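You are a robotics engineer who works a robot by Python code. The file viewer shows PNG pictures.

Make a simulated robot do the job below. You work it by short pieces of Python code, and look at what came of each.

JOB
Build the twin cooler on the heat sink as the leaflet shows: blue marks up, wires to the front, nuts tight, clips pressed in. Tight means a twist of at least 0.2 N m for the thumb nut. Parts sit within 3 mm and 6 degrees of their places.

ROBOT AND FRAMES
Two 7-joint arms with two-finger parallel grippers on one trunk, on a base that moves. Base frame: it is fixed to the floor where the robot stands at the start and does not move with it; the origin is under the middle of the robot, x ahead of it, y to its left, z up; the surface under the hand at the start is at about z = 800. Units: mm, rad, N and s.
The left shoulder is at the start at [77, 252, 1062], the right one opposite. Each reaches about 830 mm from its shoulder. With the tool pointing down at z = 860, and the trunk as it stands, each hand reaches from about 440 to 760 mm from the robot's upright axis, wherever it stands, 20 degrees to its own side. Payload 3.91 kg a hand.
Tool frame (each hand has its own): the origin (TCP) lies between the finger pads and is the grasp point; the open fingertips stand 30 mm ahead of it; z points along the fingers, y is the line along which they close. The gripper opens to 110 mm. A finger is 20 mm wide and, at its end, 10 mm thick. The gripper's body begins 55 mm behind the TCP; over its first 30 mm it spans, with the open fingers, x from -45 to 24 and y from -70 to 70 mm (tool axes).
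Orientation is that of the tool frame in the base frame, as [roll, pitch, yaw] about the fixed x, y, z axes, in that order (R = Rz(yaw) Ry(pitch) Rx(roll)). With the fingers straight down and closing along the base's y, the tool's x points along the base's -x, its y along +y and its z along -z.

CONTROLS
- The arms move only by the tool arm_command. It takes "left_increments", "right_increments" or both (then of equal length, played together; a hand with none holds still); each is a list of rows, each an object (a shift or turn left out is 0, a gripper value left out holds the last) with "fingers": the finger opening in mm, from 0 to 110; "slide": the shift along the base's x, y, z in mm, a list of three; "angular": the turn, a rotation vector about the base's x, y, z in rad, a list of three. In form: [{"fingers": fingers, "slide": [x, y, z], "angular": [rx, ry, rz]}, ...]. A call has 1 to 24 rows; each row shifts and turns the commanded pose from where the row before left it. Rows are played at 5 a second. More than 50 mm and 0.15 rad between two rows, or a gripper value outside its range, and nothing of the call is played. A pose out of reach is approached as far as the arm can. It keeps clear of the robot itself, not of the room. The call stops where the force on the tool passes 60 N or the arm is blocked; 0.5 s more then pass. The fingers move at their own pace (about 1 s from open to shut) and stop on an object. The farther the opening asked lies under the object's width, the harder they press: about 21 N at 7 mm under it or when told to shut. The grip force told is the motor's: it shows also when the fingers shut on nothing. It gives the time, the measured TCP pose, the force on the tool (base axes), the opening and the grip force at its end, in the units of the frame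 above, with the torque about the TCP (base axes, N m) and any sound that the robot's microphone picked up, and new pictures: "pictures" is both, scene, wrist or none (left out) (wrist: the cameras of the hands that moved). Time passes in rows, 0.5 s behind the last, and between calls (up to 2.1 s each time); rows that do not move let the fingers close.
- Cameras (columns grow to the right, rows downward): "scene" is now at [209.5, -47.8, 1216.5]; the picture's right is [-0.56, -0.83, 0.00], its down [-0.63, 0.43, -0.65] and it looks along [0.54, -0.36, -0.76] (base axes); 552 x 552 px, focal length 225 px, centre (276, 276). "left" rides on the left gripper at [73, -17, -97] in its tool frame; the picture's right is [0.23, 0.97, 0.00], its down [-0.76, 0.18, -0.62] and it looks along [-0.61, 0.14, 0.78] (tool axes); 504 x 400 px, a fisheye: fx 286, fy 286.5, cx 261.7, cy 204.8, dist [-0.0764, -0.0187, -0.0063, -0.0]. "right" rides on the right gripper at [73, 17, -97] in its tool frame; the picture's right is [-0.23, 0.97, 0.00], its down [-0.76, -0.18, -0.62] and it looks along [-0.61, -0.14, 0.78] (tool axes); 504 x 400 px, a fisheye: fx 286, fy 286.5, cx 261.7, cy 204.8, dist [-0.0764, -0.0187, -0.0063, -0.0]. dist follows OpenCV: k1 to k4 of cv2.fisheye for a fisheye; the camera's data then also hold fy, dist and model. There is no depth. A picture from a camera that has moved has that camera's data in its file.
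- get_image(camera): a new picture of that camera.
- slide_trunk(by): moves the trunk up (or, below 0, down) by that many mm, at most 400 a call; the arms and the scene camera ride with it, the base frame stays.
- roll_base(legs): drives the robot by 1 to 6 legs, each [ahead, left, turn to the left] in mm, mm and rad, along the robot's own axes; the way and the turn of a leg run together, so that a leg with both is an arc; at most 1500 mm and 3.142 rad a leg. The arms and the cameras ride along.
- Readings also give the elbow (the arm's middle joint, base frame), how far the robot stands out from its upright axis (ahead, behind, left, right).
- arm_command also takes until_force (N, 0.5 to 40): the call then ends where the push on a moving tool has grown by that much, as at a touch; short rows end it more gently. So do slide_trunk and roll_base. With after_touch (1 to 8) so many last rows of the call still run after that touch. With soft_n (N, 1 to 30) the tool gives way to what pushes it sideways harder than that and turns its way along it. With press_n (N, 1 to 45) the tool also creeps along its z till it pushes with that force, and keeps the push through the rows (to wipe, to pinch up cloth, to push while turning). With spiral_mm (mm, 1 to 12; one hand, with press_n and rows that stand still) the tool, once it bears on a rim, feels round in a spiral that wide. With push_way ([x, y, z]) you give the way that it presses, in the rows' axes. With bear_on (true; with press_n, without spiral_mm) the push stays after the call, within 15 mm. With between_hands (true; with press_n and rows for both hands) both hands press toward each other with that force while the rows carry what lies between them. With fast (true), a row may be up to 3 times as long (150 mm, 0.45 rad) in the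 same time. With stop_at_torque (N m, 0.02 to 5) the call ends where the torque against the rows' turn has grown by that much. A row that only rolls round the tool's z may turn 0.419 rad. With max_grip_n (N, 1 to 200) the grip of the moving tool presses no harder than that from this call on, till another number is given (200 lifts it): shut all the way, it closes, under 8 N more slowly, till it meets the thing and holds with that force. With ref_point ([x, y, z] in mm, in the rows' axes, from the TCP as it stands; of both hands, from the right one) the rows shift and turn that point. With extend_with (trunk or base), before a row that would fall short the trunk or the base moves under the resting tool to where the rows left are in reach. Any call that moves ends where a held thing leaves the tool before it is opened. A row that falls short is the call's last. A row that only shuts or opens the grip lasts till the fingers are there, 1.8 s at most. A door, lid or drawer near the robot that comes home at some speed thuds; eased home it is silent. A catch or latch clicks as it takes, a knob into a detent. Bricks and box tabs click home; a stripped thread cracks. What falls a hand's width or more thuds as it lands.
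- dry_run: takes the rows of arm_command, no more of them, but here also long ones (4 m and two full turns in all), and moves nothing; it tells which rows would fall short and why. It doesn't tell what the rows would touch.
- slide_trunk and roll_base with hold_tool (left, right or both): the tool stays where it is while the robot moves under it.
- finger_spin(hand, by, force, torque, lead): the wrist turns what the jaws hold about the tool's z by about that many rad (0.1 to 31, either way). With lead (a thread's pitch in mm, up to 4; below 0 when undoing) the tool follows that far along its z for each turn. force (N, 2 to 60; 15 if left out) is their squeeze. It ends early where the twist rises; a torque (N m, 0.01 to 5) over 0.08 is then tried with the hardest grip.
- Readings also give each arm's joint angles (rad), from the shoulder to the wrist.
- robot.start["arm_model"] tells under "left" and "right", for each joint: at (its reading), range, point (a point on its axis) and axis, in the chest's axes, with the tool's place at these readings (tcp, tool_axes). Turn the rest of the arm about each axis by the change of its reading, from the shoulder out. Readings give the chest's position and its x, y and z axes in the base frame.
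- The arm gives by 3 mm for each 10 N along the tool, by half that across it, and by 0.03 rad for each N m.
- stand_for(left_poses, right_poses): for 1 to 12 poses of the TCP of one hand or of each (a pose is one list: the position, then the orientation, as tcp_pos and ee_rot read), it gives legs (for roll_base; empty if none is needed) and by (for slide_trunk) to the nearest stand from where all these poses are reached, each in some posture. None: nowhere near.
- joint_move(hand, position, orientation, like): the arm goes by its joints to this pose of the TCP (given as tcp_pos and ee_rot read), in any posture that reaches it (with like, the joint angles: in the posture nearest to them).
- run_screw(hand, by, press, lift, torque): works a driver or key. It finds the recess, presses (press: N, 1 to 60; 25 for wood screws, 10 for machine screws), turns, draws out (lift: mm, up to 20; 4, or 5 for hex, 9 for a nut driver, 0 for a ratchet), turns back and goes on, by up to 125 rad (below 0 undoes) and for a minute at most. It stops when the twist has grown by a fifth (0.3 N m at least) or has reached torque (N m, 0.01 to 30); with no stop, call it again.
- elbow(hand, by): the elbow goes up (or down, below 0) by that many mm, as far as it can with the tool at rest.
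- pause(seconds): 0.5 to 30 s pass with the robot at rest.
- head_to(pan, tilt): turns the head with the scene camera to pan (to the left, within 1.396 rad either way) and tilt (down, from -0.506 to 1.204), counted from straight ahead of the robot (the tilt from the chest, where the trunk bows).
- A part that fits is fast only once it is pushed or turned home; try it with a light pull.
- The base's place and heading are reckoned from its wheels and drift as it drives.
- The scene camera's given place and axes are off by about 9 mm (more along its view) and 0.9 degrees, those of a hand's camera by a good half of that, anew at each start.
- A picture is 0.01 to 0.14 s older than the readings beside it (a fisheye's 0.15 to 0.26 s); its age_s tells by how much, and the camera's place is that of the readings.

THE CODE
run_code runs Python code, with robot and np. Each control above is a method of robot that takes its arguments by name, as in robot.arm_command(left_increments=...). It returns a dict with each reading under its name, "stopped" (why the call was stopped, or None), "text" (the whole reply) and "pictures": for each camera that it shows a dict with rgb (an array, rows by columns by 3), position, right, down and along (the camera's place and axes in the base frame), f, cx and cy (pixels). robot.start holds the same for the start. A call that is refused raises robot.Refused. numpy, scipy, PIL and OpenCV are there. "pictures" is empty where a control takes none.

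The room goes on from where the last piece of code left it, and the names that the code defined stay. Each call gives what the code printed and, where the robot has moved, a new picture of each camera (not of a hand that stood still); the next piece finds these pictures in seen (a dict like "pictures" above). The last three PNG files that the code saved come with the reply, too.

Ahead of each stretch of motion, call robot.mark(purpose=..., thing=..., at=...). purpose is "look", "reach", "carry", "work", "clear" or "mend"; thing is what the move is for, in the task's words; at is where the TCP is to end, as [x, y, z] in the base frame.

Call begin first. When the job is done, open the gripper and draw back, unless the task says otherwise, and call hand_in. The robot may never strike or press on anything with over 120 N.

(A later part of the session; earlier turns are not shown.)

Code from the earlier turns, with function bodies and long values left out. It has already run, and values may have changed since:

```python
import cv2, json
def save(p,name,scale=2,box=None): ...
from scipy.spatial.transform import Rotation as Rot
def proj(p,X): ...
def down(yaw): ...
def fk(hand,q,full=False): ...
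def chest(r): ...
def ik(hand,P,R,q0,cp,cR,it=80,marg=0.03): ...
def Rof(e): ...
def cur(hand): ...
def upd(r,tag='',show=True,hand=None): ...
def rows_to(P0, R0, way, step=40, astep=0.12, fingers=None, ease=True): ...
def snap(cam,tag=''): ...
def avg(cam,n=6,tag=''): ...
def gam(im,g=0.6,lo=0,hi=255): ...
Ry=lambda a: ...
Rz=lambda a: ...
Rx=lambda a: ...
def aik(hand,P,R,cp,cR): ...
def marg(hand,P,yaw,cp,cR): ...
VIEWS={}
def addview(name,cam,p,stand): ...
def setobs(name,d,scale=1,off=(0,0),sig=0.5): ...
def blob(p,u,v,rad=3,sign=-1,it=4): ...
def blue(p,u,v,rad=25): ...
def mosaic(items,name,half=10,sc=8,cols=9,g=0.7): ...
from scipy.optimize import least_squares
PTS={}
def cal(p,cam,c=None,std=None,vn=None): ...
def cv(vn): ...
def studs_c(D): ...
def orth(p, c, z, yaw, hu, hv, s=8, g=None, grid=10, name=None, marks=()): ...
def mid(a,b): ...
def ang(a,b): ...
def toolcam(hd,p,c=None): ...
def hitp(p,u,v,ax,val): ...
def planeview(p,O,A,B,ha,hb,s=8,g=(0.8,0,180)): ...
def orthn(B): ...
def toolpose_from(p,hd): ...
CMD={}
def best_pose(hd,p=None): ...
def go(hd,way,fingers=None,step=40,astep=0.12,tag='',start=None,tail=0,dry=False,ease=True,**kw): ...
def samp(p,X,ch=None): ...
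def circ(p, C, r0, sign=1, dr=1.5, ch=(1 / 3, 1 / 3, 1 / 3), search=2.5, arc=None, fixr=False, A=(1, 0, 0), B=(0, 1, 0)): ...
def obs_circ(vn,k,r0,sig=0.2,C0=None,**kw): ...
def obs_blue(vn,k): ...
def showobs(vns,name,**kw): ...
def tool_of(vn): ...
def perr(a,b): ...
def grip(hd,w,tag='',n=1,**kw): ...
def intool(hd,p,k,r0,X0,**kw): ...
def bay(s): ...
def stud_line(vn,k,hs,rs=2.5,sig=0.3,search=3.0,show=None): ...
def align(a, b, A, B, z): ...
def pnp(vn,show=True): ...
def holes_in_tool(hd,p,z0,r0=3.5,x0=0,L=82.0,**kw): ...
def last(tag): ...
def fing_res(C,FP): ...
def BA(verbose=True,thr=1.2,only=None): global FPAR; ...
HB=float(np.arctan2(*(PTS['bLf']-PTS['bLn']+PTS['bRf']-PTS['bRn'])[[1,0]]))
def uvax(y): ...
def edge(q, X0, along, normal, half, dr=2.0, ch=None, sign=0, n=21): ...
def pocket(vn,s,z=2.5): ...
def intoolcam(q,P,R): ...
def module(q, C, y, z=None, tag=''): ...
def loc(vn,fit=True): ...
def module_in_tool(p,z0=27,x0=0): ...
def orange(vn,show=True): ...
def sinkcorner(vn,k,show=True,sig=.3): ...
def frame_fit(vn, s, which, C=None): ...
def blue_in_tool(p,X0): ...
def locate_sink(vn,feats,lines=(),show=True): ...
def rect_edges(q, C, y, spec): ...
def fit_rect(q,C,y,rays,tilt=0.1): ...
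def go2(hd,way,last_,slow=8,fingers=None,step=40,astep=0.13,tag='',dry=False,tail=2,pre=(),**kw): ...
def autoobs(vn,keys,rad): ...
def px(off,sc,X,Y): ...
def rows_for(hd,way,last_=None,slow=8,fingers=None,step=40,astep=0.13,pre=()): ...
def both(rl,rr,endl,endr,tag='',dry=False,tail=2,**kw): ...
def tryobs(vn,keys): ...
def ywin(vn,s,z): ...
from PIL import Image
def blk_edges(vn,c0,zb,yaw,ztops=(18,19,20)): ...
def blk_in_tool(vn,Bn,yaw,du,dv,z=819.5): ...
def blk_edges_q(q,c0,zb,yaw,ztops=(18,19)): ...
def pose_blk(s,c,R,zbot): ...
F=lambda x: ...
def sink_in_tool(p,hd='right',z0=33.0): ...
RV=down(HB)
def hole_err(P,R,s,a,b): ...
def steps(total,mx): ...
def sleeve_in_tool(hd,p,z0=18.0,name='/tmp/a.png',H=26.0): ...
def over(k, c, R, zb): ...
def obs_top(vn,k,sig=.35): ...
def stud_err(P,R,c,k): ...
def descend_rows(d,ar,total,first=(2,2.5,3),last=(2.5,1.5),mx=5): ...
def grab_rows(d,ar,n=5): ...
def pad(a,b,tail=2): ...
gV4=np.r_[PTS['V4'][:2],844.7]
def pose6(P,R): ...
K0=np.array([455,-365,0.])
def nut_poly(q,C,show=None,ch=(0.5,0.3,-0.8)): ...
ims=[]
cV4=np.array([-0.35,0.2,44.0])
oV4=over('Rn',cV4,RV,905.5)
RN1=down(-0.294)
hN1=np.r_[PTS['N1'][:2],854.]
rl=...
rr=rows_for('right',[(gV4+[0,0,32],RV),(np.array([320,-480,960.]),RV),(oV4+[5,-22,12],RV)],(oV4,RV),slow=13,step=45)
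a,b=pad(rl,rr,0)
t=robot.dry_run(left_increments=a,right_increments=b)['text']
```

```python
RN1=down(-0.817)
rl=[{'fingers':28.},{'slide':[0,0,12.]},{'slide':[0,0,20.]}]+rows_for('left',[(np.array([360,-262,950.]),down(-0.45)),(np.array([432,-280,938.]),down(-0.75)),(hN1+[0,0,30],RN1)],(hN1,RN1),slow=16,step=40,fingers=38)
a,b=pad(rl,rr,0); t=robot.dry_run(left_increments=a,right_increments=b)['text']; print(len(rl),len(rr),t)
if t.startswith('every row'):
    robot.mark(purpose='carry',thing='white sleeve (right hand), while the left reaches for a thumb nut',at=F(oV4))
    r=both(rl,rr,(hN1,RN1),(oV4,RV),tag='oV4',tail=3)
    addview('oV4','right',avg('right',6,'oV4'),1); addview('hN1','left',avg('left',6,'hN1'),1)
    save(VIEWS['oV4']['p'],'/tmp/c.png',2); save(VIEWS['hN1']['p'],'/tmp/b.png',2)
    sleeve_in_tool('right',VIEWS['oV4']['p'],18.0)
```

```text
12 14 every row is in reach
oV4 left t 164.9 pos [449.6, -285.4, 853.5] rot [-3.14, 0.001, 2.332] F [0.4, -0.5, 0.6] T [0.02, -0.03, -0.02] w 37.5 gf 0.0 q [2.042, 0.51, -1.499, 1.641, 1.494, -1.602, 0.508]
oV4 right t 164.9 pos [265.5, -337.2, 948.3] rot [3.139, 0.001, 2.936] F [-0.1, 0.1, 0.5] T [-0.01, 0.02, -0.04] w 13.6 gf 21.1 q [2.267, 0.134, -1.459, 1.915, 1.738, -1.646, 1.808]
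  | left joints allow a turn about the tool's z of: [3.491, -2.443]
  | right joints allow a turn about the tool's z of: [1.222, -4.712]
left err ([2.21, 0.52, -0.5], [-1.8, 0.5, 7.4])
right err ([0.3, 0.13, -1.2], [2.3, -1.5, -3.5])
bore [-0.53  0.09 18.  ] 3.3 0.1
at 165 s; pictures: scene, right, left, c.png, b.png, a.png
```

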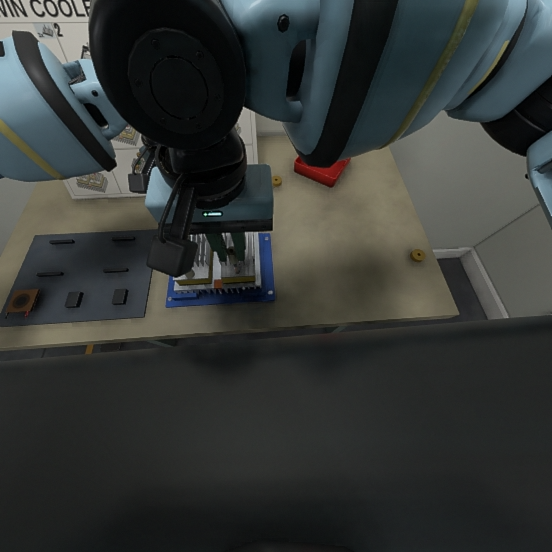

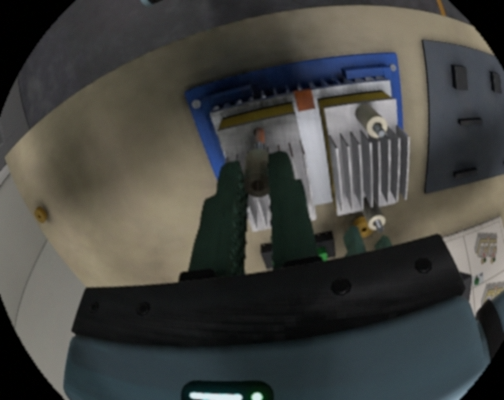

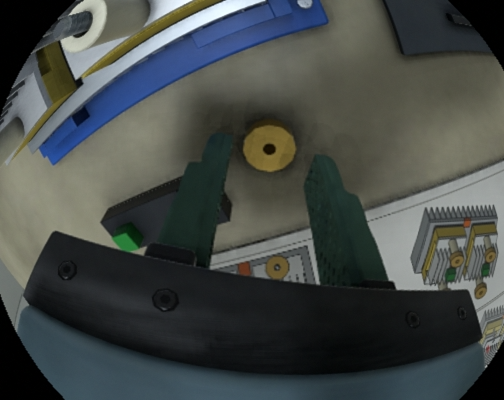

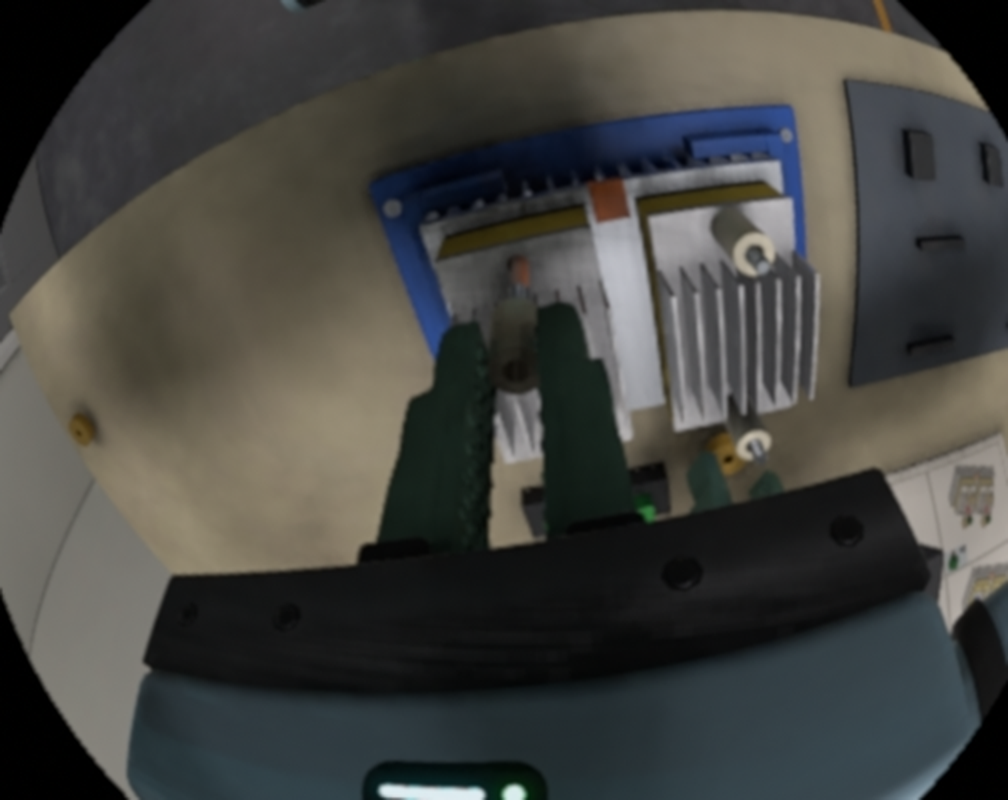

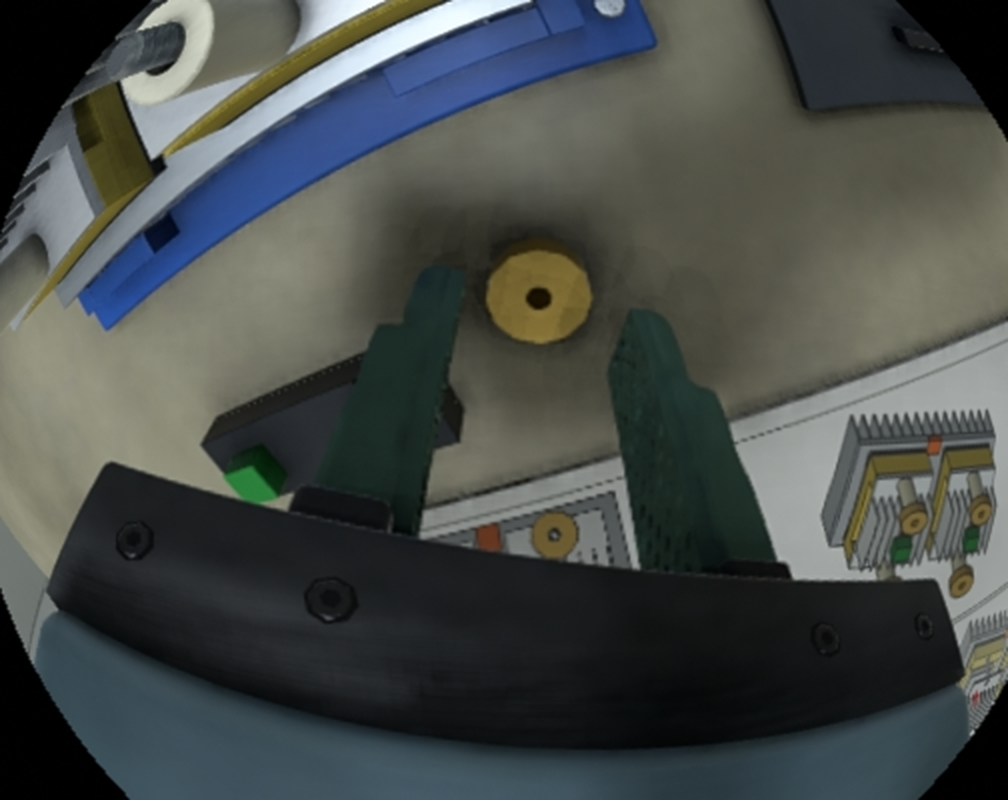

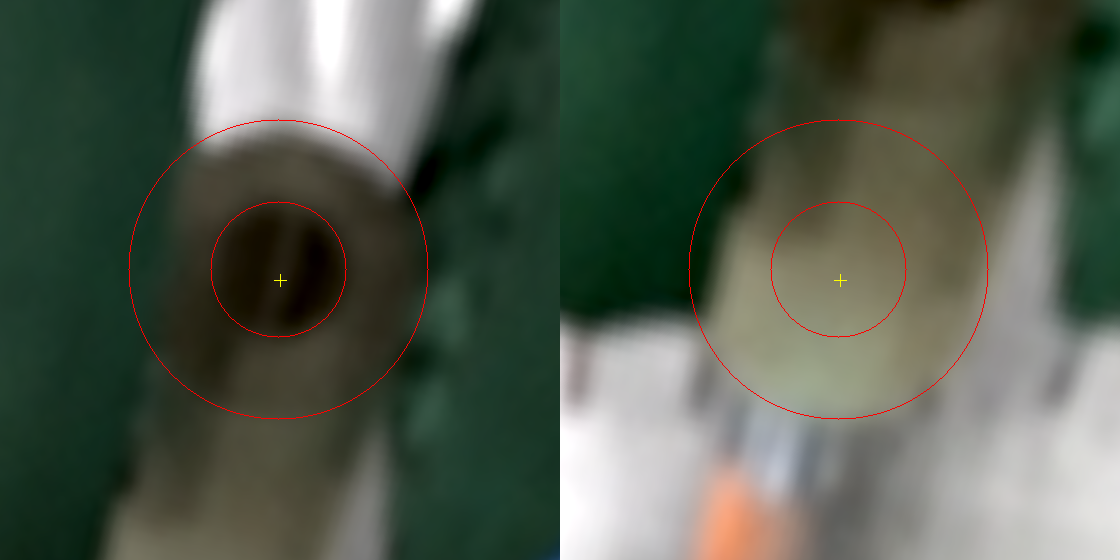

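```python
cV4=np.array([-0.5,0.1,44.0])
P,R=locate_sink('oV4',['wRn','wLn','N3','O','cRn','cLn'],[])
eV=stud_err(P,R,cV4,'Rn')
tryobs('hN1',['wLf']); obs_circ('hN1','N1',3.1,search=4,sig=.2); pnp('hN1'); Pl,Rl=loc('hN1'); nut_poly(cv('hN1'),PTS['N1'])
q=cv('hN1'); b=PTS['bLf']; d=q['position']-b; d[2]=0; d/=np.linalg.norm(d); n_=np.cross([0,0,1],d)
zs=np.arange(905,858,-.05); ss=np.arange(-12,12,.05)
X=b*[1,1,0]+zs[:,None,None]*np.array([0,0,1.])+ss[None,:,None]*n_+d*np.sqrt(np.clip(9-ss**2,0,None))[None,:,None]
uv=proj(q,X).astype(np.float32); im=np.ascontiguousarray(gam(cv2.remap(q['f32'],uv[...,0],uv[...,1],cv2.INTER_CUBIC),0.8,20,160))
for z in range(860,905,2): cv2.putText(im,str(z),(2,int((905-z)*20)+4),0,.4,(255,0,0),1)
Image.fromarray(im).save('/tmp/a.png'); save(VIEWS['hN1']['p'],'/tmp/b.png',12,(40,0,130,60))
```

```text
oV4 wRn d [0.14, 1.69, 0.0] r 4.29 e 0.12
oV4 wLn d [0.44, 1.4, 0.0] r 3.32 e 0.13
oV4 N3 d [0.42, 1.2, 0.0] r 2.83 e 0.44
oV4 orange [275.26, -293.93, 836.3] [272.61, -306.86, 836.3]
oV4 cRn [0.09, -0.68, 0.0]
oV4 cLn [0.34, -0.21, 0.0]
pnp oV4 [-0.23, -1.13, -0.06] [-0.7, 0.2, 0.2] res [('wRn', [-0.3, 0.3]), ('wLn', [-0.1, -0.1]), ('N3', [-0.0, -0.2]), ('Ol', [0.3, 0.2]), ('Or', [-0.2, 0.3]), ('cRn', [0.4, -0.3]), ('cLn', [-0.0, -0.3])]
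true [265.05, -337.98, 948.95] true-cmd ([-0.15, -0.66, -0.55], [1.6, -2.4, -2.5])
part-stud u,v,z 0.22 -0.68 4.47
hN1 wLf out
hN1 N1 d [1.41, 0.89, 0.0] r 3.23 e 0.05
pnp hN1 [-1.23, -0.91, -0.24] [-0.2, 0.3, -0.2] res [('N1', [-0.0, -0.0])]
true [448.59, -286.61, 853.94] true-cmd ([1.2, -0.69, -0.06], [1.4, 1.0, 4.3])
n 12 amp 0.17 r 13.29 off [-0.01  0.06] flat normal at 0.24 [np.float64(0.05), np.float64(0.03), np.float64(0.17), np.float64(0.03), np.float64(0.03), np.float64(0.03)]
at 165 s; pictures: a.png, b.png
```

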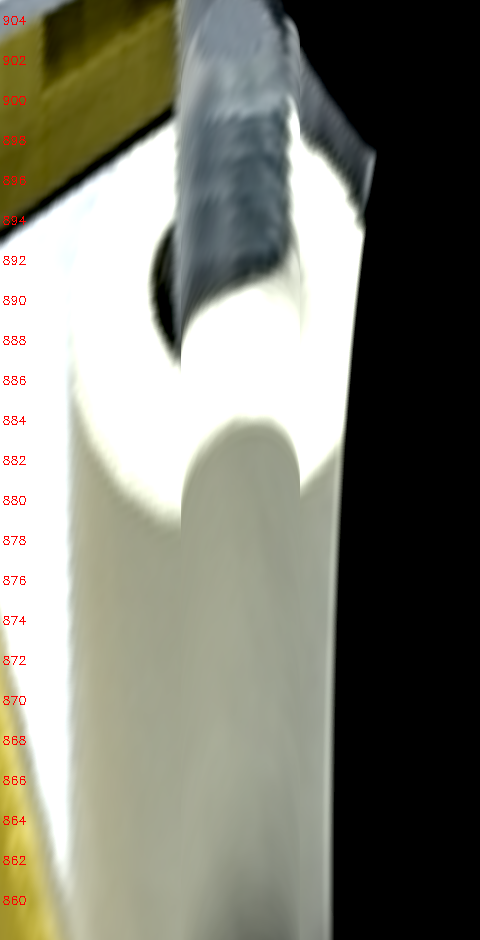

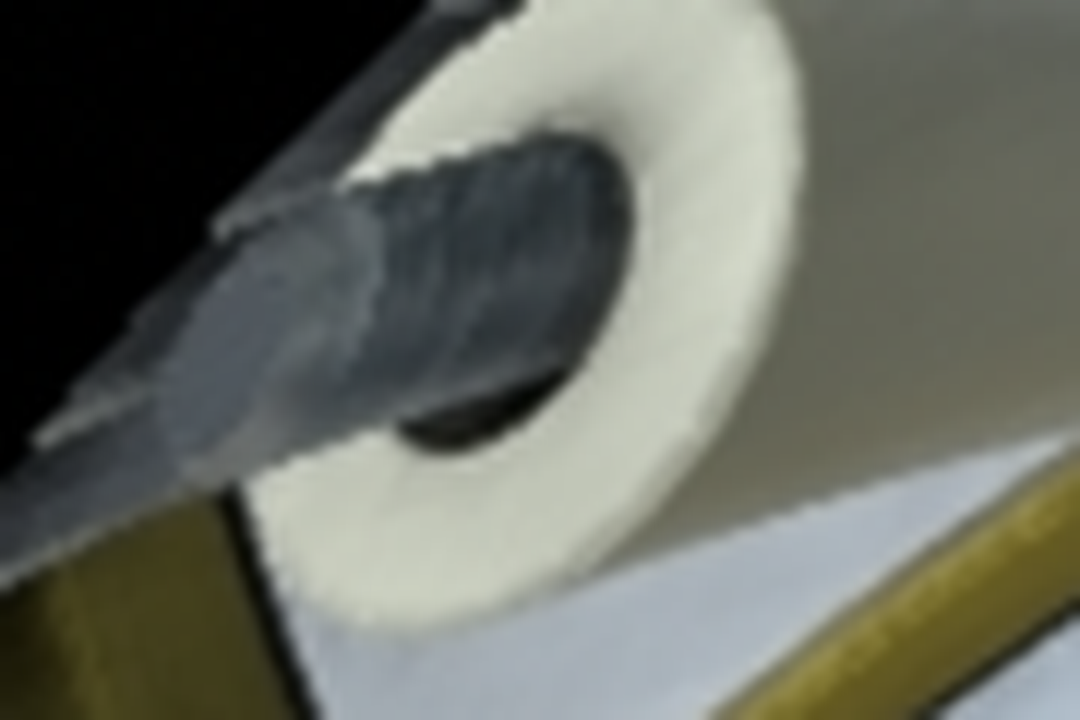

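```python
d=-eV*0.6; ar=Rot.from_matrix(RV@R.T).as_rotvec()*0.5
rr=descend_rows(d,ar,949.5-908.3)
gN1=np.r_[PTS['N1'][:2],833.6]; dl=(gN1-hN1)+np.r_[(hN1-Pl)[:2]*.6,0]
rl=grab_rows(dl,np.zeros(3))
rl,rr=pad(rl,rr)
robot.mark(purpose='carry',thing='white sleeve (right hand), while the left grips a thumb nut',at=[float(oV4[0]),float(oV4[1]),908.5])
r=upd(robot.arm_command(left_increments=rl,right_increments=rr,until_force=6),'dV4'); CMD['right']=None; CMD['left']=(gN1,RN1)
addview('dV4','right',avg('right',6,'dV4'),1); addview('gN1','left',avg('left',6,'gN1'),1)
save(VIEWS['dV4']['p'],'/tmp/b.png',2); save(VIEWS['gN1']['p'],'/tmp/a.png',2)
Pg,Rg=loc('gN1')
def nut_in_tool(hd,p,z0):
    tc=toolcam(hd,p); C,r,e=circ(tc,[0,0,z0],3.15,sign=1,search=3,dr=1.0); print('nut bore',C.round(2),round(r,2),round(e,2))
    f=edge(tc,C+[-13,0,0],np.array([0,1.,0]),np.array([1.,0,0]),2.5,1.5); n=edge(tc,C+[13,0,0],np.array([0,1.,0]),np.array([1.,0,0]),2.5,1.5); print(' far/near flats',f.round(2),n.round(2)); return C
nut_in_tool('left',VIEWS['gN1']['p'],Pg[2]-813.5)
```

```text
dV4 left t 167.7 pos [447.6, -286.3, 832.5] rot [-3.14, 0.0, 2.324] F [0.8, 0.0, -0.1] T [0.0, 0.0, -0.03] w 24.1 gf 21.0 q [2.005, 0.51, -1.513, 1.646, 1.461, -1.574, 0.504]
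dV4 right t 167.7 pos [264.8, -337.1, 909.3] rot [3.137, 0.004, 2.937] F [0.9, -0.4, 6.0] T [0.0, 0.01, 0.02] w 13.6 gf 21.4 q [2.203, 0.136, -1.52, 1.937, 1.653, -1.599, 1.82]
  | left joints allow a turn about the tool's z of: [3.491, -2.443]
  | right joints allow a turn about the tool's z of: [1.222, -4.712]
true [446.66, -287.63, 833.62] true-cmd ([-0.73, -1.71, 0.02], [-0.5, 1.6, -2.9])
nut bore [ 0.02 -0.05 20.12] 3.32 0.06
 far/near flats [-0.27 -0.03] [ 0.35 -0.14]
at 168 s; pictures: scene, right, left, b.png, a.png
```

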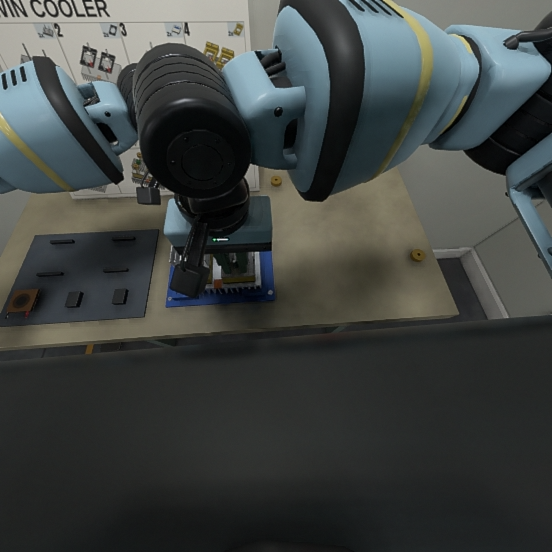

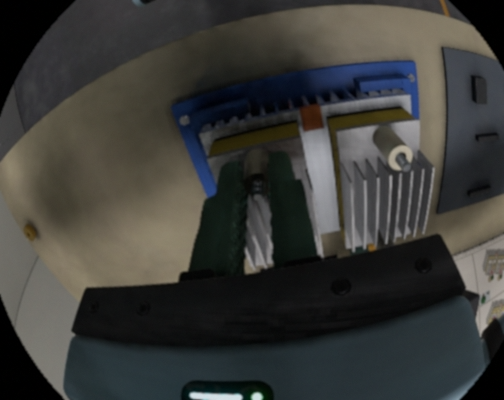

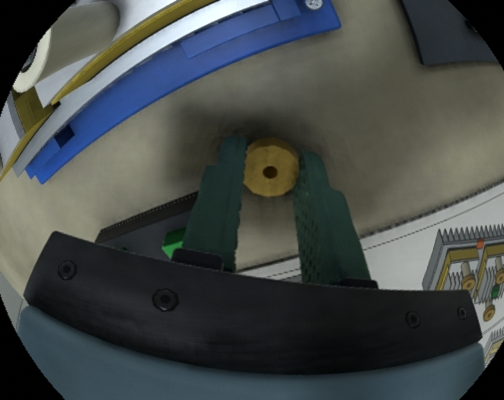

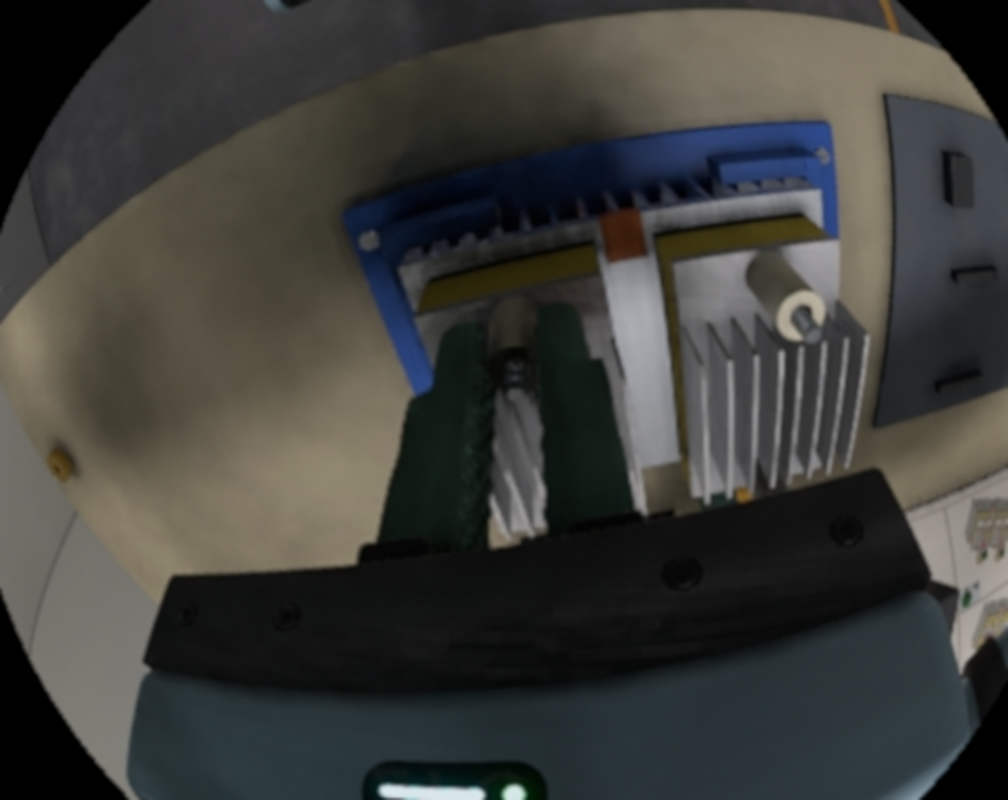

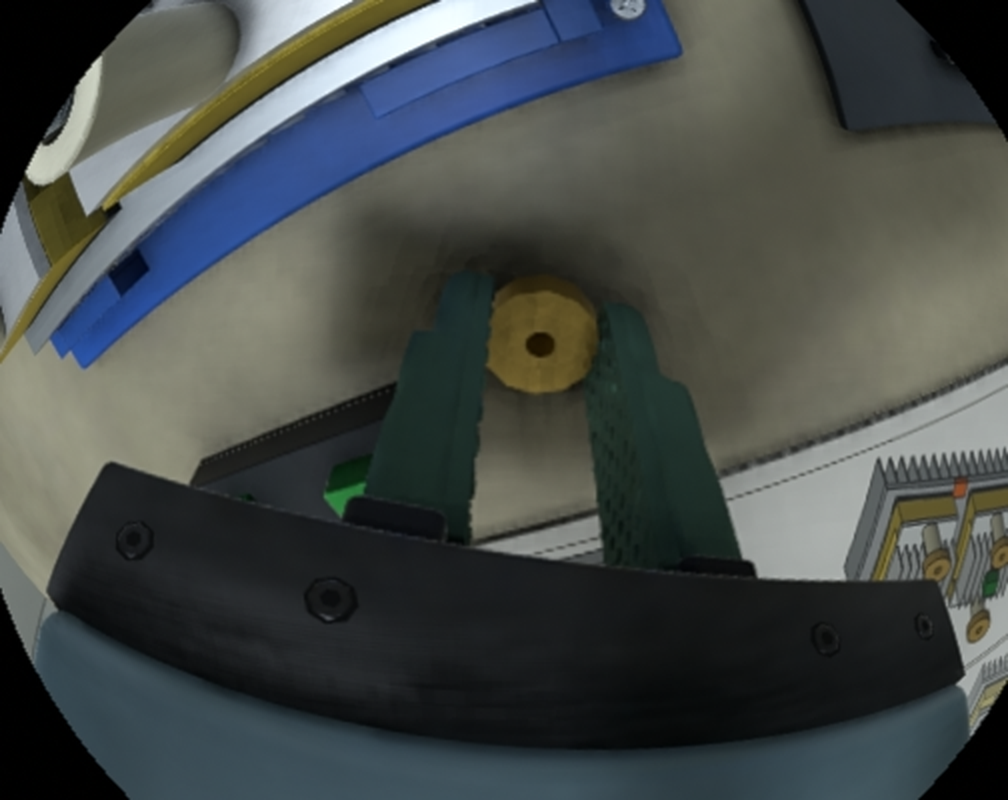

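```python
cN1=np.array([0.0,0.0,32.8]); oN1=over('Ln',cN1,RV,904.5)
CMD['right']=(np.array([265.2,-337.0,908.3+32]),RV); PTS.pop('N1',None)
RN3=down(0.256); hN3=np.r_[PTS['N3'][:2],854.]
rr=[{'fingers':28.},{'slide':[0,0,12.]},{'slide':[0,0,20.]}]+rows_for('right',[(np.array([255,-470,940.]),down(-0.05)),(hN3+[2,14,28],RN3)],(hN3,RN3),slow=16,step=46,fingers=38)
CMD['left']=(gN1+[-.5,-.3,0],RN1)
rl=rows_for('left',[(gN1+[0,0,70],RN1),(np.array([420,-270,952.]),down(-0.68)),(oN1+[18,0,14],RV)],(oN1,RV),slow=12,step=35,pre=[{}]*3)
a,b=pad(rl,rr,0); t=robot.dry_run(left_increments=a,right_increments=b)['text']; print(len(rl),len(rr),t)
if t.startswith('every row'):
    robot.mark(purpose='carry',thing='thumb nut (left hand), while the right reaches for another',at=F(oN1))
    r=both(rl,rr,(oN1,RV),(hN3,RN3),tag='oN1',tail=3)
    addview('oN1','left',avg('left',6,'oN1'),1); addview('hN3','right',avg('right',6,'hN3'),1)
    save(VIEWS['oN1']['p'],'/tmp/a.png',2)
    nut_in_tool('left',VIEWS['oN1']['p'],20.1)
    P,R=locate_sink('oN1',['wRn','wLn','O','cRn','cLn'],[]); obs_top('oN1','Rn'); pnp('oN1'); P,R=loc('oN1'); eV=stud_err(P,R,cN1,'Ln')
    obs_circ('hN3','N3',3.15,search=4,sig=.2); pnp('hN3'); Pr,Rr=loc('hN3'); showobs(['oN1','hN3'],'/tmp/b.png')
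```

```text
14 14 every row is in reach
oN1 left t 171.9 pos [281.3, -262.4, 938.7] rot [3.137, -0.001, 2.939] F [0.4, -0.5, -0.3] T [0.01, 0.02, 0.0] w 24.1 gf 20.8 q [2.182, 0.613, -1.393, 2.248, 1.735, -1.71, 1.639]
oN1 right t 171.9 pos [233.1, -693.6, 851.8] rot [-3.14, -0.003, -2.89] F [0.3, 0.1, -0.3] T [-0.01, 0.01, -0.02] w 37.7 gf 0.0 q [1.997, 1.244, -1.484, 2.234, 1.51, -1.569, 0.545]
  | left joints allow a turn about the tool's z of: [4.538, -1.396]
  | right joints allow a turn about the tool's z of: [2.443, -3.491]
left err ([0.47, 0.2, 1.4], [4.7, 0.1, -0.5])
right err ([-0.07, 1.61, -2.2], [-2.3, 2.5, -4.4])
nut bore [ 0.03 -0.05 20.1 ] 3.3 0.05
 far/near flats [-0.26  0.  ] [ 0.26 -0.14]
oN1 wRn d [-0.49, 0.75, 0.0] r 3.33 e 0.11
oN1 wLn d [-0.83, 0.19, 0.0] r 3.65 e 0.11
oN1 orange [275.75, -293.98, 836.3] [273.14, -307.05, 836.3]
oN1 cRn [0.32, 0.03, 0.0]
oN1 cLn [0.46, -0.07, 0.0]
pnp oN1 [0.21, -0.14, 0.54] [-0.6, -0.5, -0.2] res [('wRn', [-0.1, 0.2]), ('wLn', [-0.1, 0.4]), ('Ol', [0.4, -0.1]), ('Or', [-0.0, -0.2]), ('cRn', [-0.2, -0.1]), ('cLn', [0.0, -0.2])]
true [281.56, -262.92, 938.14] true-cmd ([0.74, -0.33, 0.84], [5.9, 1.6, -0.2])
oN1 top Rn [ 0.22 -0.25  0.  ] 2.03 0.06
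pnp oN1 [0.14, -0.06, 0.38] [-0.9, -0.9, -0.3] res [('wRn', [-0.2, 0.2]), ('wLn', [-0.1, 0.4]), ('Ol', [0.4, -0.0]), ('Or', [-0.1, -0.1]), ('cRn', [-0.3, -0.1]), ('cLn', [0.0, -0.2]), ('tRn', [0.2, -0.3])]
true [281.53, -262.88, 938.0] true-cmd ([0.7, -0.28, 0.7], [5.7, 1.2, -0.4])
part-stud u,v,z 0.67 0.04 4.76
hN3 N3 d [0.04, 0.06, 0.0] r 3.06 e 0.06
pnp hN3 [-0.03, -0.06, -0.02] [-0.0, 0.0, -0.0] res [('N3', [-0.0, -0.0])]
true [233.61, -694.36, 852.15] true-cmd ([0.44, 0.85, -1.85], [-2.2, 3.1, -2.2])
at 172 s; pictures: scene, right, left, a.png, b.png
```

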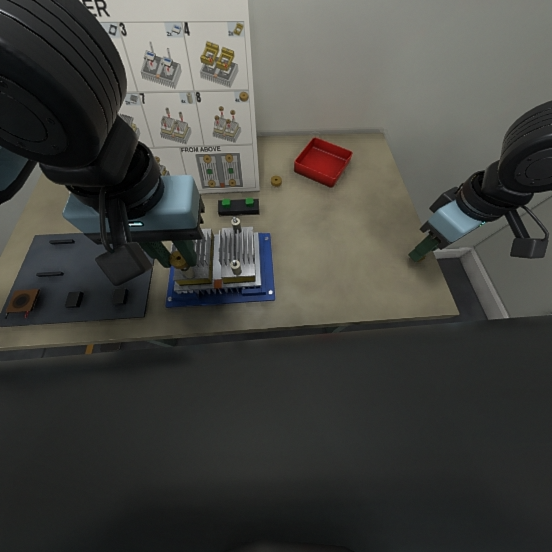

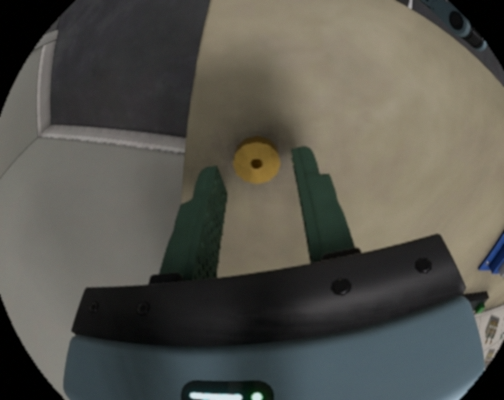

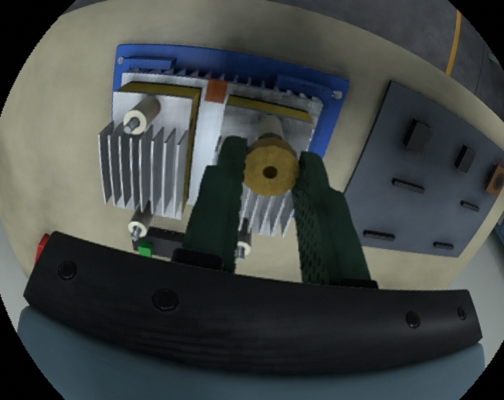

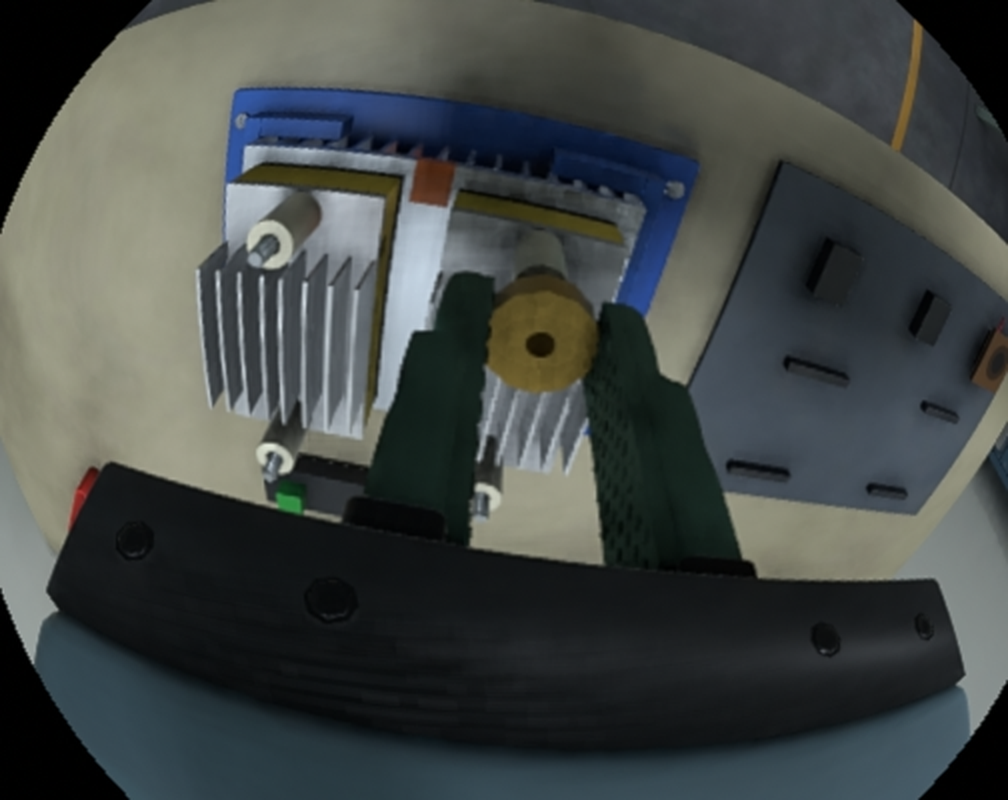

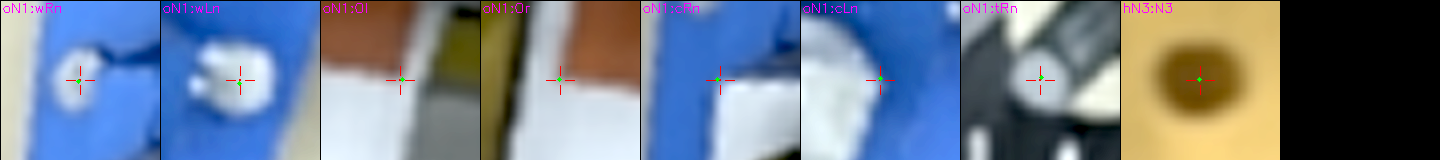

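```python
d=-eV*0.6; ar=Rot.from_matrix(RV@R.T).as_rotvec()*0.6
rl=[{'slide':[float(d[0]),float(d[1]),-1.],'angular':F(ar)},{'slide':[0,0,-1.]},{'slide':[0,0,-1.]}]+[{'slide':[0,0,-1.25]} for _ in range(8)]
gN3=np.r_[PTS['N3'][:2],833.9]; dr=(gN3-hN3)+np.r_[(hN3-Pr)[:2]*.55,0.5]
rr=grab_rows(dr,np.zeros(3),4)
rl,rr=pad(rl,rr)
robot.mark(purpose='carry',thing='thumb nut (left hand), while the right grips another',at=[float(oN1[0]),float(oN1[1]),931.])
r=upd(robot.arm_command(left_increments=rl,right_increments=rr,until_force=3),'dN1'); CMD['left']=None; CMD['right']=(gN3,RN3)
addview('dN1','left',avg('left',6,'dN1'),1); addview('gN3','right',avg('right',6,'gN3'),1)
save(VIEWS['dN1']['p'],'/tmp/a.png',2)
nut_in_tool('left',VIEWS['dN1']['p'],20.1)
P,R=locate_sink('dN1',['wRn','wLn','O','cRn','cLn'],[]); obs_top('dN1','Rn'); pnp('dN1'); P,R=loc('dN1'); eV=stud_err(P,R,cN1,'Ln')
Pg,Rg=loc('gN3'); nut_in_tool('right',VIEWS['gN3']['p'],20.3)
```

```text
dN1 left t 174.5 pos [280.1, -261.7, 927.3] rot [-3.14, 0.003, 2.94] F [-0.6, 0.1, -0.3] T [-0.04, -0.03, 0.0] w 24.1 gf 20.8 q [2.161, 0.62, -1.405, 2.262, 1.702, -1.695, 1.642]
dN1 right t 174.5 pos [232.1, -693.5, 834.4] rot [-3.14, -0.005, -2.888] F [-0.1, 0.1, 0.4] T [0.0, 0.0, 0.0] w 26.0 gf 20.6 q [1.957, 1.241, -1.503, 2.229, 1.466, -1.534, 0.543]
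STOPPED stopped in row 10 (left hand): the force on the tool changed by as much as was asked; the commanded pose now lies on the row's line, as far along as the tool got
  | left joints allow a turn about the tool's z of: [4.538, -1.396]
  | right joints allow a turn about the tool's z of: [2.443, -3.491]
  | stopped in row 10 (left hand): the force on the tool changed by as much as was asked; the commanded pose now lies on the row's line, as far along as the tool got
nut bore [-0.01 -0.03 20.1 ] 3.28 0.06
 far/near flats [-0.07 -0.04] [ 0.18 -0.07]
dN1 wRn d [-0.15, -1.48, 0.0] r 3.39 e 0.13
dN1 wLn d [0.45, -0.81, 0.0] r 3.69 e 0.07
dN1 orange [275.28, -293.45, 836.3] [272.57, -306.74, 836.3]
dN1 cRn [-0.1, 0.13, 0.0]
dN1 cLn [-0.18, 0.38, 0.0]
pnp dN1 [0.13, 0.65, -0.77] [0.7, 0.2, 0.9] res [('wRn', [0.2, 0.0]), ('wLn', [0.2, -0.3]), ('Ol', [0.0, 0.1]), ('Or', [-0.1, 0.2]), ('cRn', [-0.0, -0.0]), ('cLn', [-0.3, 0.0])]
true [280.67, -262.66, 927.9] true-cmd None
dN1 top Rn [ 0.08 -0.24  0.  ] 2.01 0.05
pnp dN1 [0.15, 0.73, -0.91] [0.4, 0.1, 0.9] res [('wRn', [0.1, 0.0]), ('wLn', [0.3, -0.3]), ('Ol', [-0.0, 0.1]), ('Or', [-0.1, 0.2]), ('cRn', [-0.1, 0.0]), ('cLn', [-0.3, 0.1]), ('tRn', [0.2, -0.1])]
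true [280.69, -262.62, 927.77] true-cmd None
part-stud u,v,z -0.04 -0.08 -5.47
true [233.14, -694.88, 834.09] true-cmd ([-0.03, 0.33, 0.19], [-3.4, 4.1, -0.3])
nut bore [ 0.59  0.24 20.3 ] 3.09 0.08
 far/near flats [ 0.15 -0.  ] [0.08 0.01]
at 174 s; pictures: scene, right, left, a.png
```

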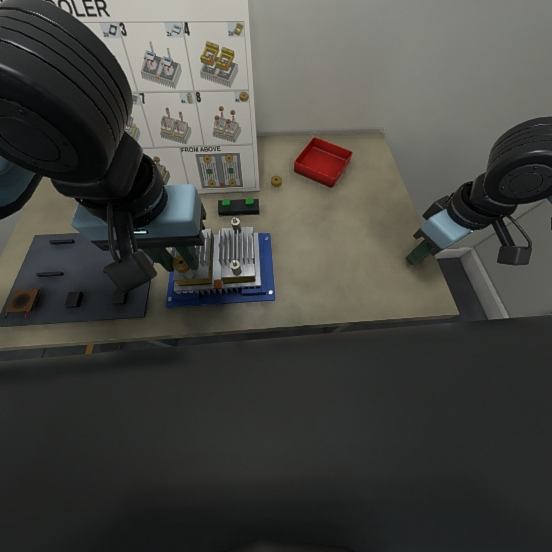

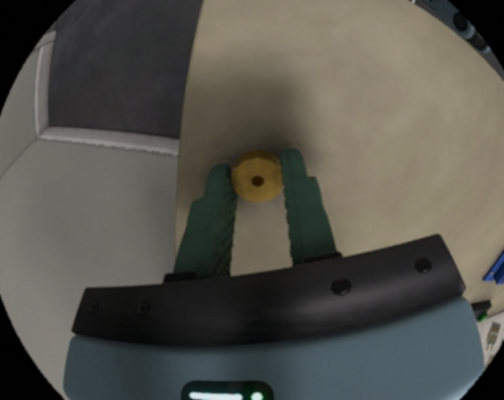

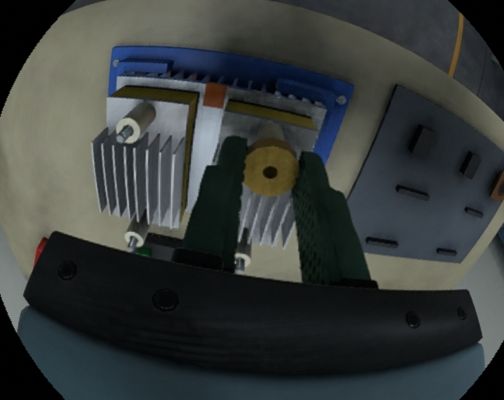

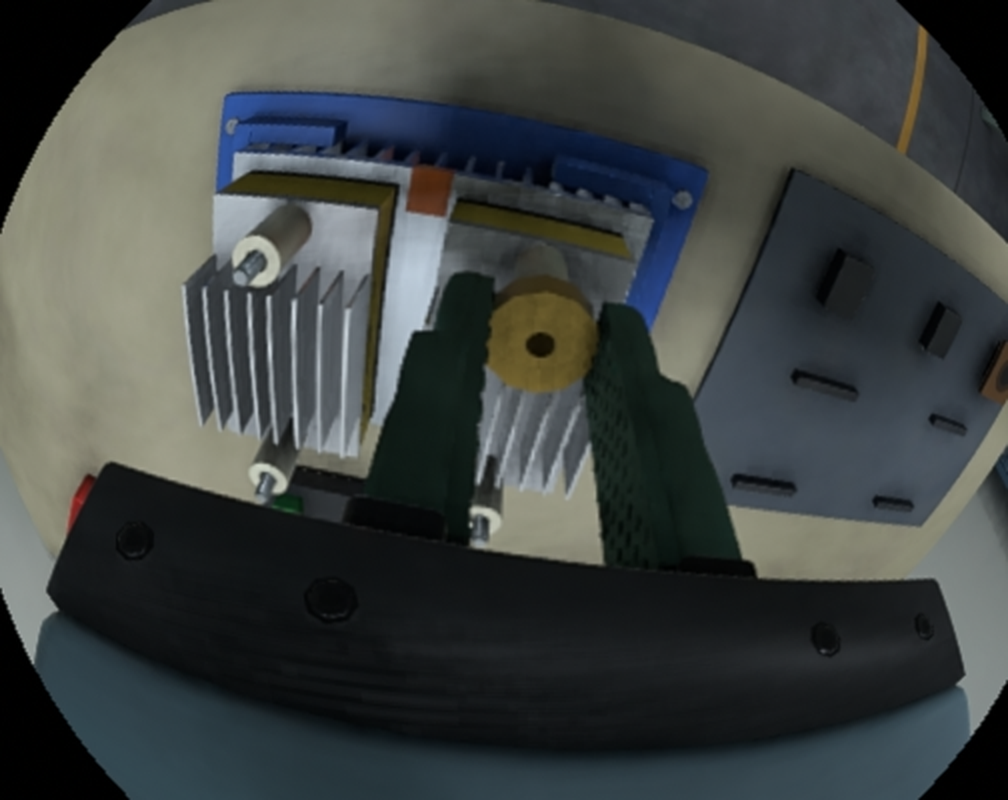

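```python
robot.mark(purpose='work',thing='thumb nut',at=[280.7,-262.6,923.5])
r=robot.finger_spin(hand='left',by=31,force=15,torque=0.3,lead=1.0); upd(r,'sN1',hand='left'); CMD['left']=None
addview('sN1','left',avg('left',6,'sN1'),1); save(VIEWS['sN1']['p'],'/tmp/a.png',2)
```

```text
sN1 left t 240.5 pos [282.0, -262.0, 922.9] rot [3.126, -0.004, -1.257] F [-0.3, 0.5, 0.3] T [-0.02, -0.02, -0.03] w 38.5 gf 0.1 q [1.799, 0.52, -1.04, 2.257, 1.576, -2.016, -2.546]
  | fingers rolled: 23.038
  | strokes: 8
at 241 s; pictures: scene, left, a.png
```

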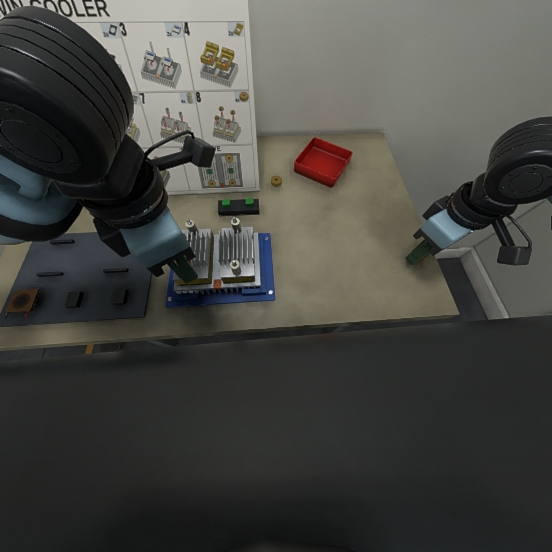

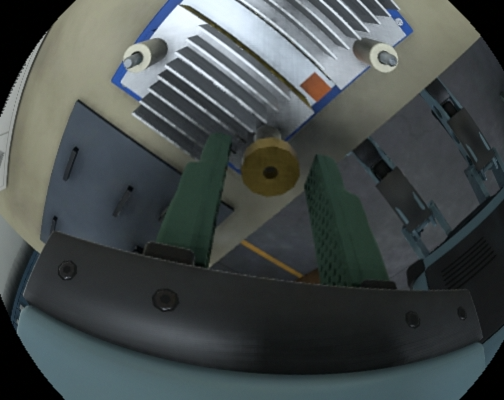

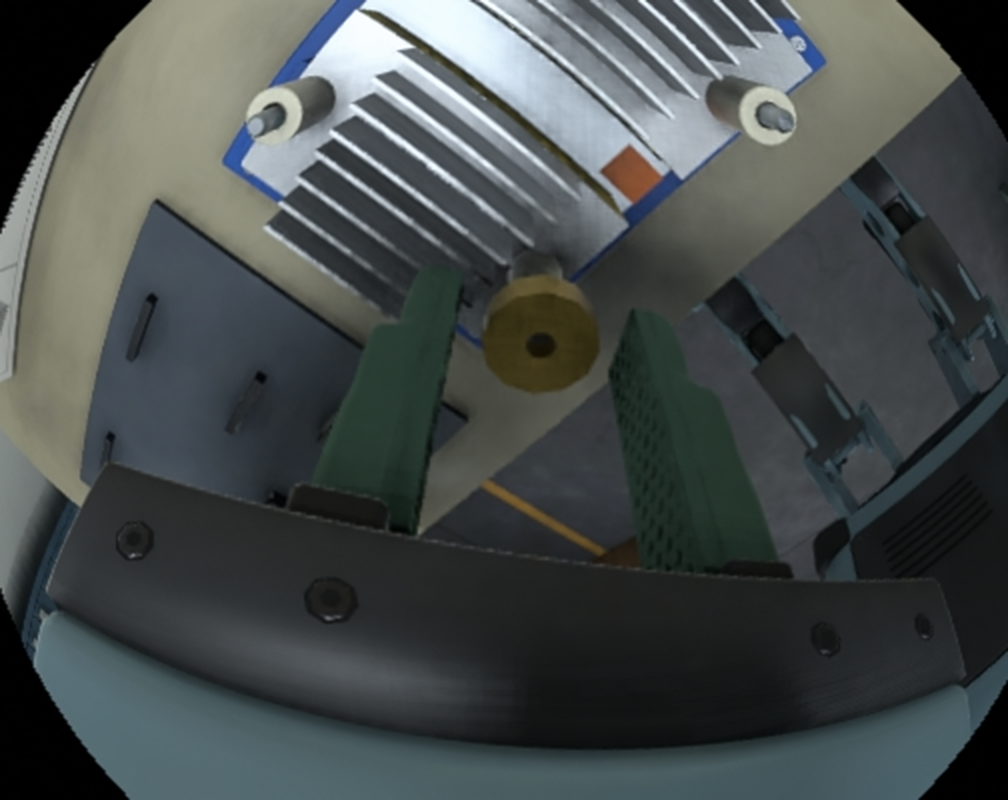

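```python
print(r['text'])
obs_top('sN1','Rn'); obs_top('sN1','Lf'); tryobs('sN1',['wRn']); pnp('sN1'); P,R=loc('sN1')
q=cv('sN1')
def nut_height(q,k,z0=903):
    C,r_,e=circ(q,np.r_[PTS['t'+k][:2],z0],3.2,sign=1,search=2.5,dr=1.0); o=q['position']; d=C-o; t=((PTS['t'+k]-o)[:2]@d[:2])/(d[:2]@d[:2]); X=o+t*d
    print('nut top z',round(X[2],2),'lateral',np.linalg.norm((X-PTS['t'+k])[:2]).round(2),'r',round(r_,2)); return X[2]
nut_height(q,'Ln'); nut_height(cv('dN1'),'Ln',907.5)
for k in ['Rn','Lf']:
    for z in (889,891): print(k,z,[np.round(x,2) for x in circ(q,np.r_[PTS['t'+k][:2],z]-0,7.4,sign=-1,search=2,dr=1.0)][0]-np.r_[PTS['t'+k][:2],z],(PTS['t'+k]-q['position']).round(0))
```

```text
time: 240.5
left_tcp_pos: [282.0, -262.0, 922.9]
left_ee_rot: [3.126, -0.004, -1.257]
left_force: [-0.3, 0.5, 0.3]
left_mean force: [0.12, 0.02, -0.3]
left_ft_torque: [-0.02, -0.02, -0.03]
left_gripper_width: 38.5
left_finger_force: 0.1
left_joint angles: [1.799, 0.52, -1.04, 2.257, 1.576, -2.016, -2.546]
left_elbow: [329.1, 11.5, 978.1]
right_tcp_pos: [232.2, -693.5, 834.4]
right_ee_rot: [-3.14, -0.005, -2.888]
right_force: [0.7, 0.1, 0.1]
right_mean force: [-0.03, 0.16, -0.26]
right_ft_torque: [0.01, -0.01, -0.01]
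right_gripper_width: 26.0
right_finger_force: 20.9
right_joint angles: [1.957, 1.241, -1.503, 2.229, 1.466, -1.534, 0.543]
right_elbow: [0.2, -892.6, 1041.3]
trunk travel left (down, up): [-325.0, 189.0]
robot x, y, heading: [-102.6, -308.2, -0.187]
stands out: [456.0, 311.0, 469.0, 625.0]
chest position: [-45.2, -315.7, 1073.1]
chest axes: [[0.8306, -0.1601, -0.5334], [0.1893, 0.9819, 0.0], [0.5237, -0.101, 0.8459]]
head pan, tilt: [-0.101, 1.14]
fingers rolled: 23.038
strokes: 8
sN1 top Rn [ 1.51 -0.02  0.  ] 2.85 0.07
sN1 top Lf [ 1.11 -0.4   0.  ] 1.97 0.04
sN1 wRn d [0.71, -0.86, 0.0] r 3.41 e 0.1
pnp sN1 [-1.32, 0.12, 0.3] [1.1, -0.8, 0.4] res [('tRn', [0.5, 0.0]), ('tLf', [0.0, 0.0]), ('wRn', [-0.8, 0.0])]
true [280.75, -262.27, 923.83] true-cmd None
nut top z 904.41 lateral 0.21 r 3.35
nut top z 907.5 lateral 0.07 r 3.29
Rn 889 [-1.524 -0.219  0.   ] [ -54.  -19. -112.]
Rn 891 [-0.634  0.081  0.   ] [ -54.  -19. -112.]
Lf 889 [ 0.76  -0.058  0.   ] [  42.   39. -112.]
Lf 891 [ 0.08  -0.688  0.   ] [  42.   39. -112.]
at 241 s; pictures: none, as the robot has not moved
```

```python
robot.mark(purpose='work',thing='thumb nut',at=[280.7,-262.4,923.0])
r=robot.finger_spin(hand='left',by=20,force=15,torque=0.3,lead=1.0); upd(r,'sN1b',hand='left'); CMD['left']=None
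addview('sN1b','left',avg('left',6,'sN1b'),1); save(VIEWS['sN1b']['p'],'/tmp/a.png',2)
```

```text
sN1b left t 272.5 pos [283.0, -262.0, 924.2] rot [-3.134, 0.011, 1.001] F [0.3, 0.6, 0.4] T [0.01, 0.0, 0.0] w 37.8 gf 0.1 q [1.787, 0.513, -1.03, 2.257, 1.569, -2.03, -0.286]
STOPPED the twist at the wrist rose to the torque asked for
  | fingers rolled: 3.91
  | strokes: 4
  | stopped: the twist at the wrist rose to the torque asked for
at 273 s; pictures: scene, left, a.png
```

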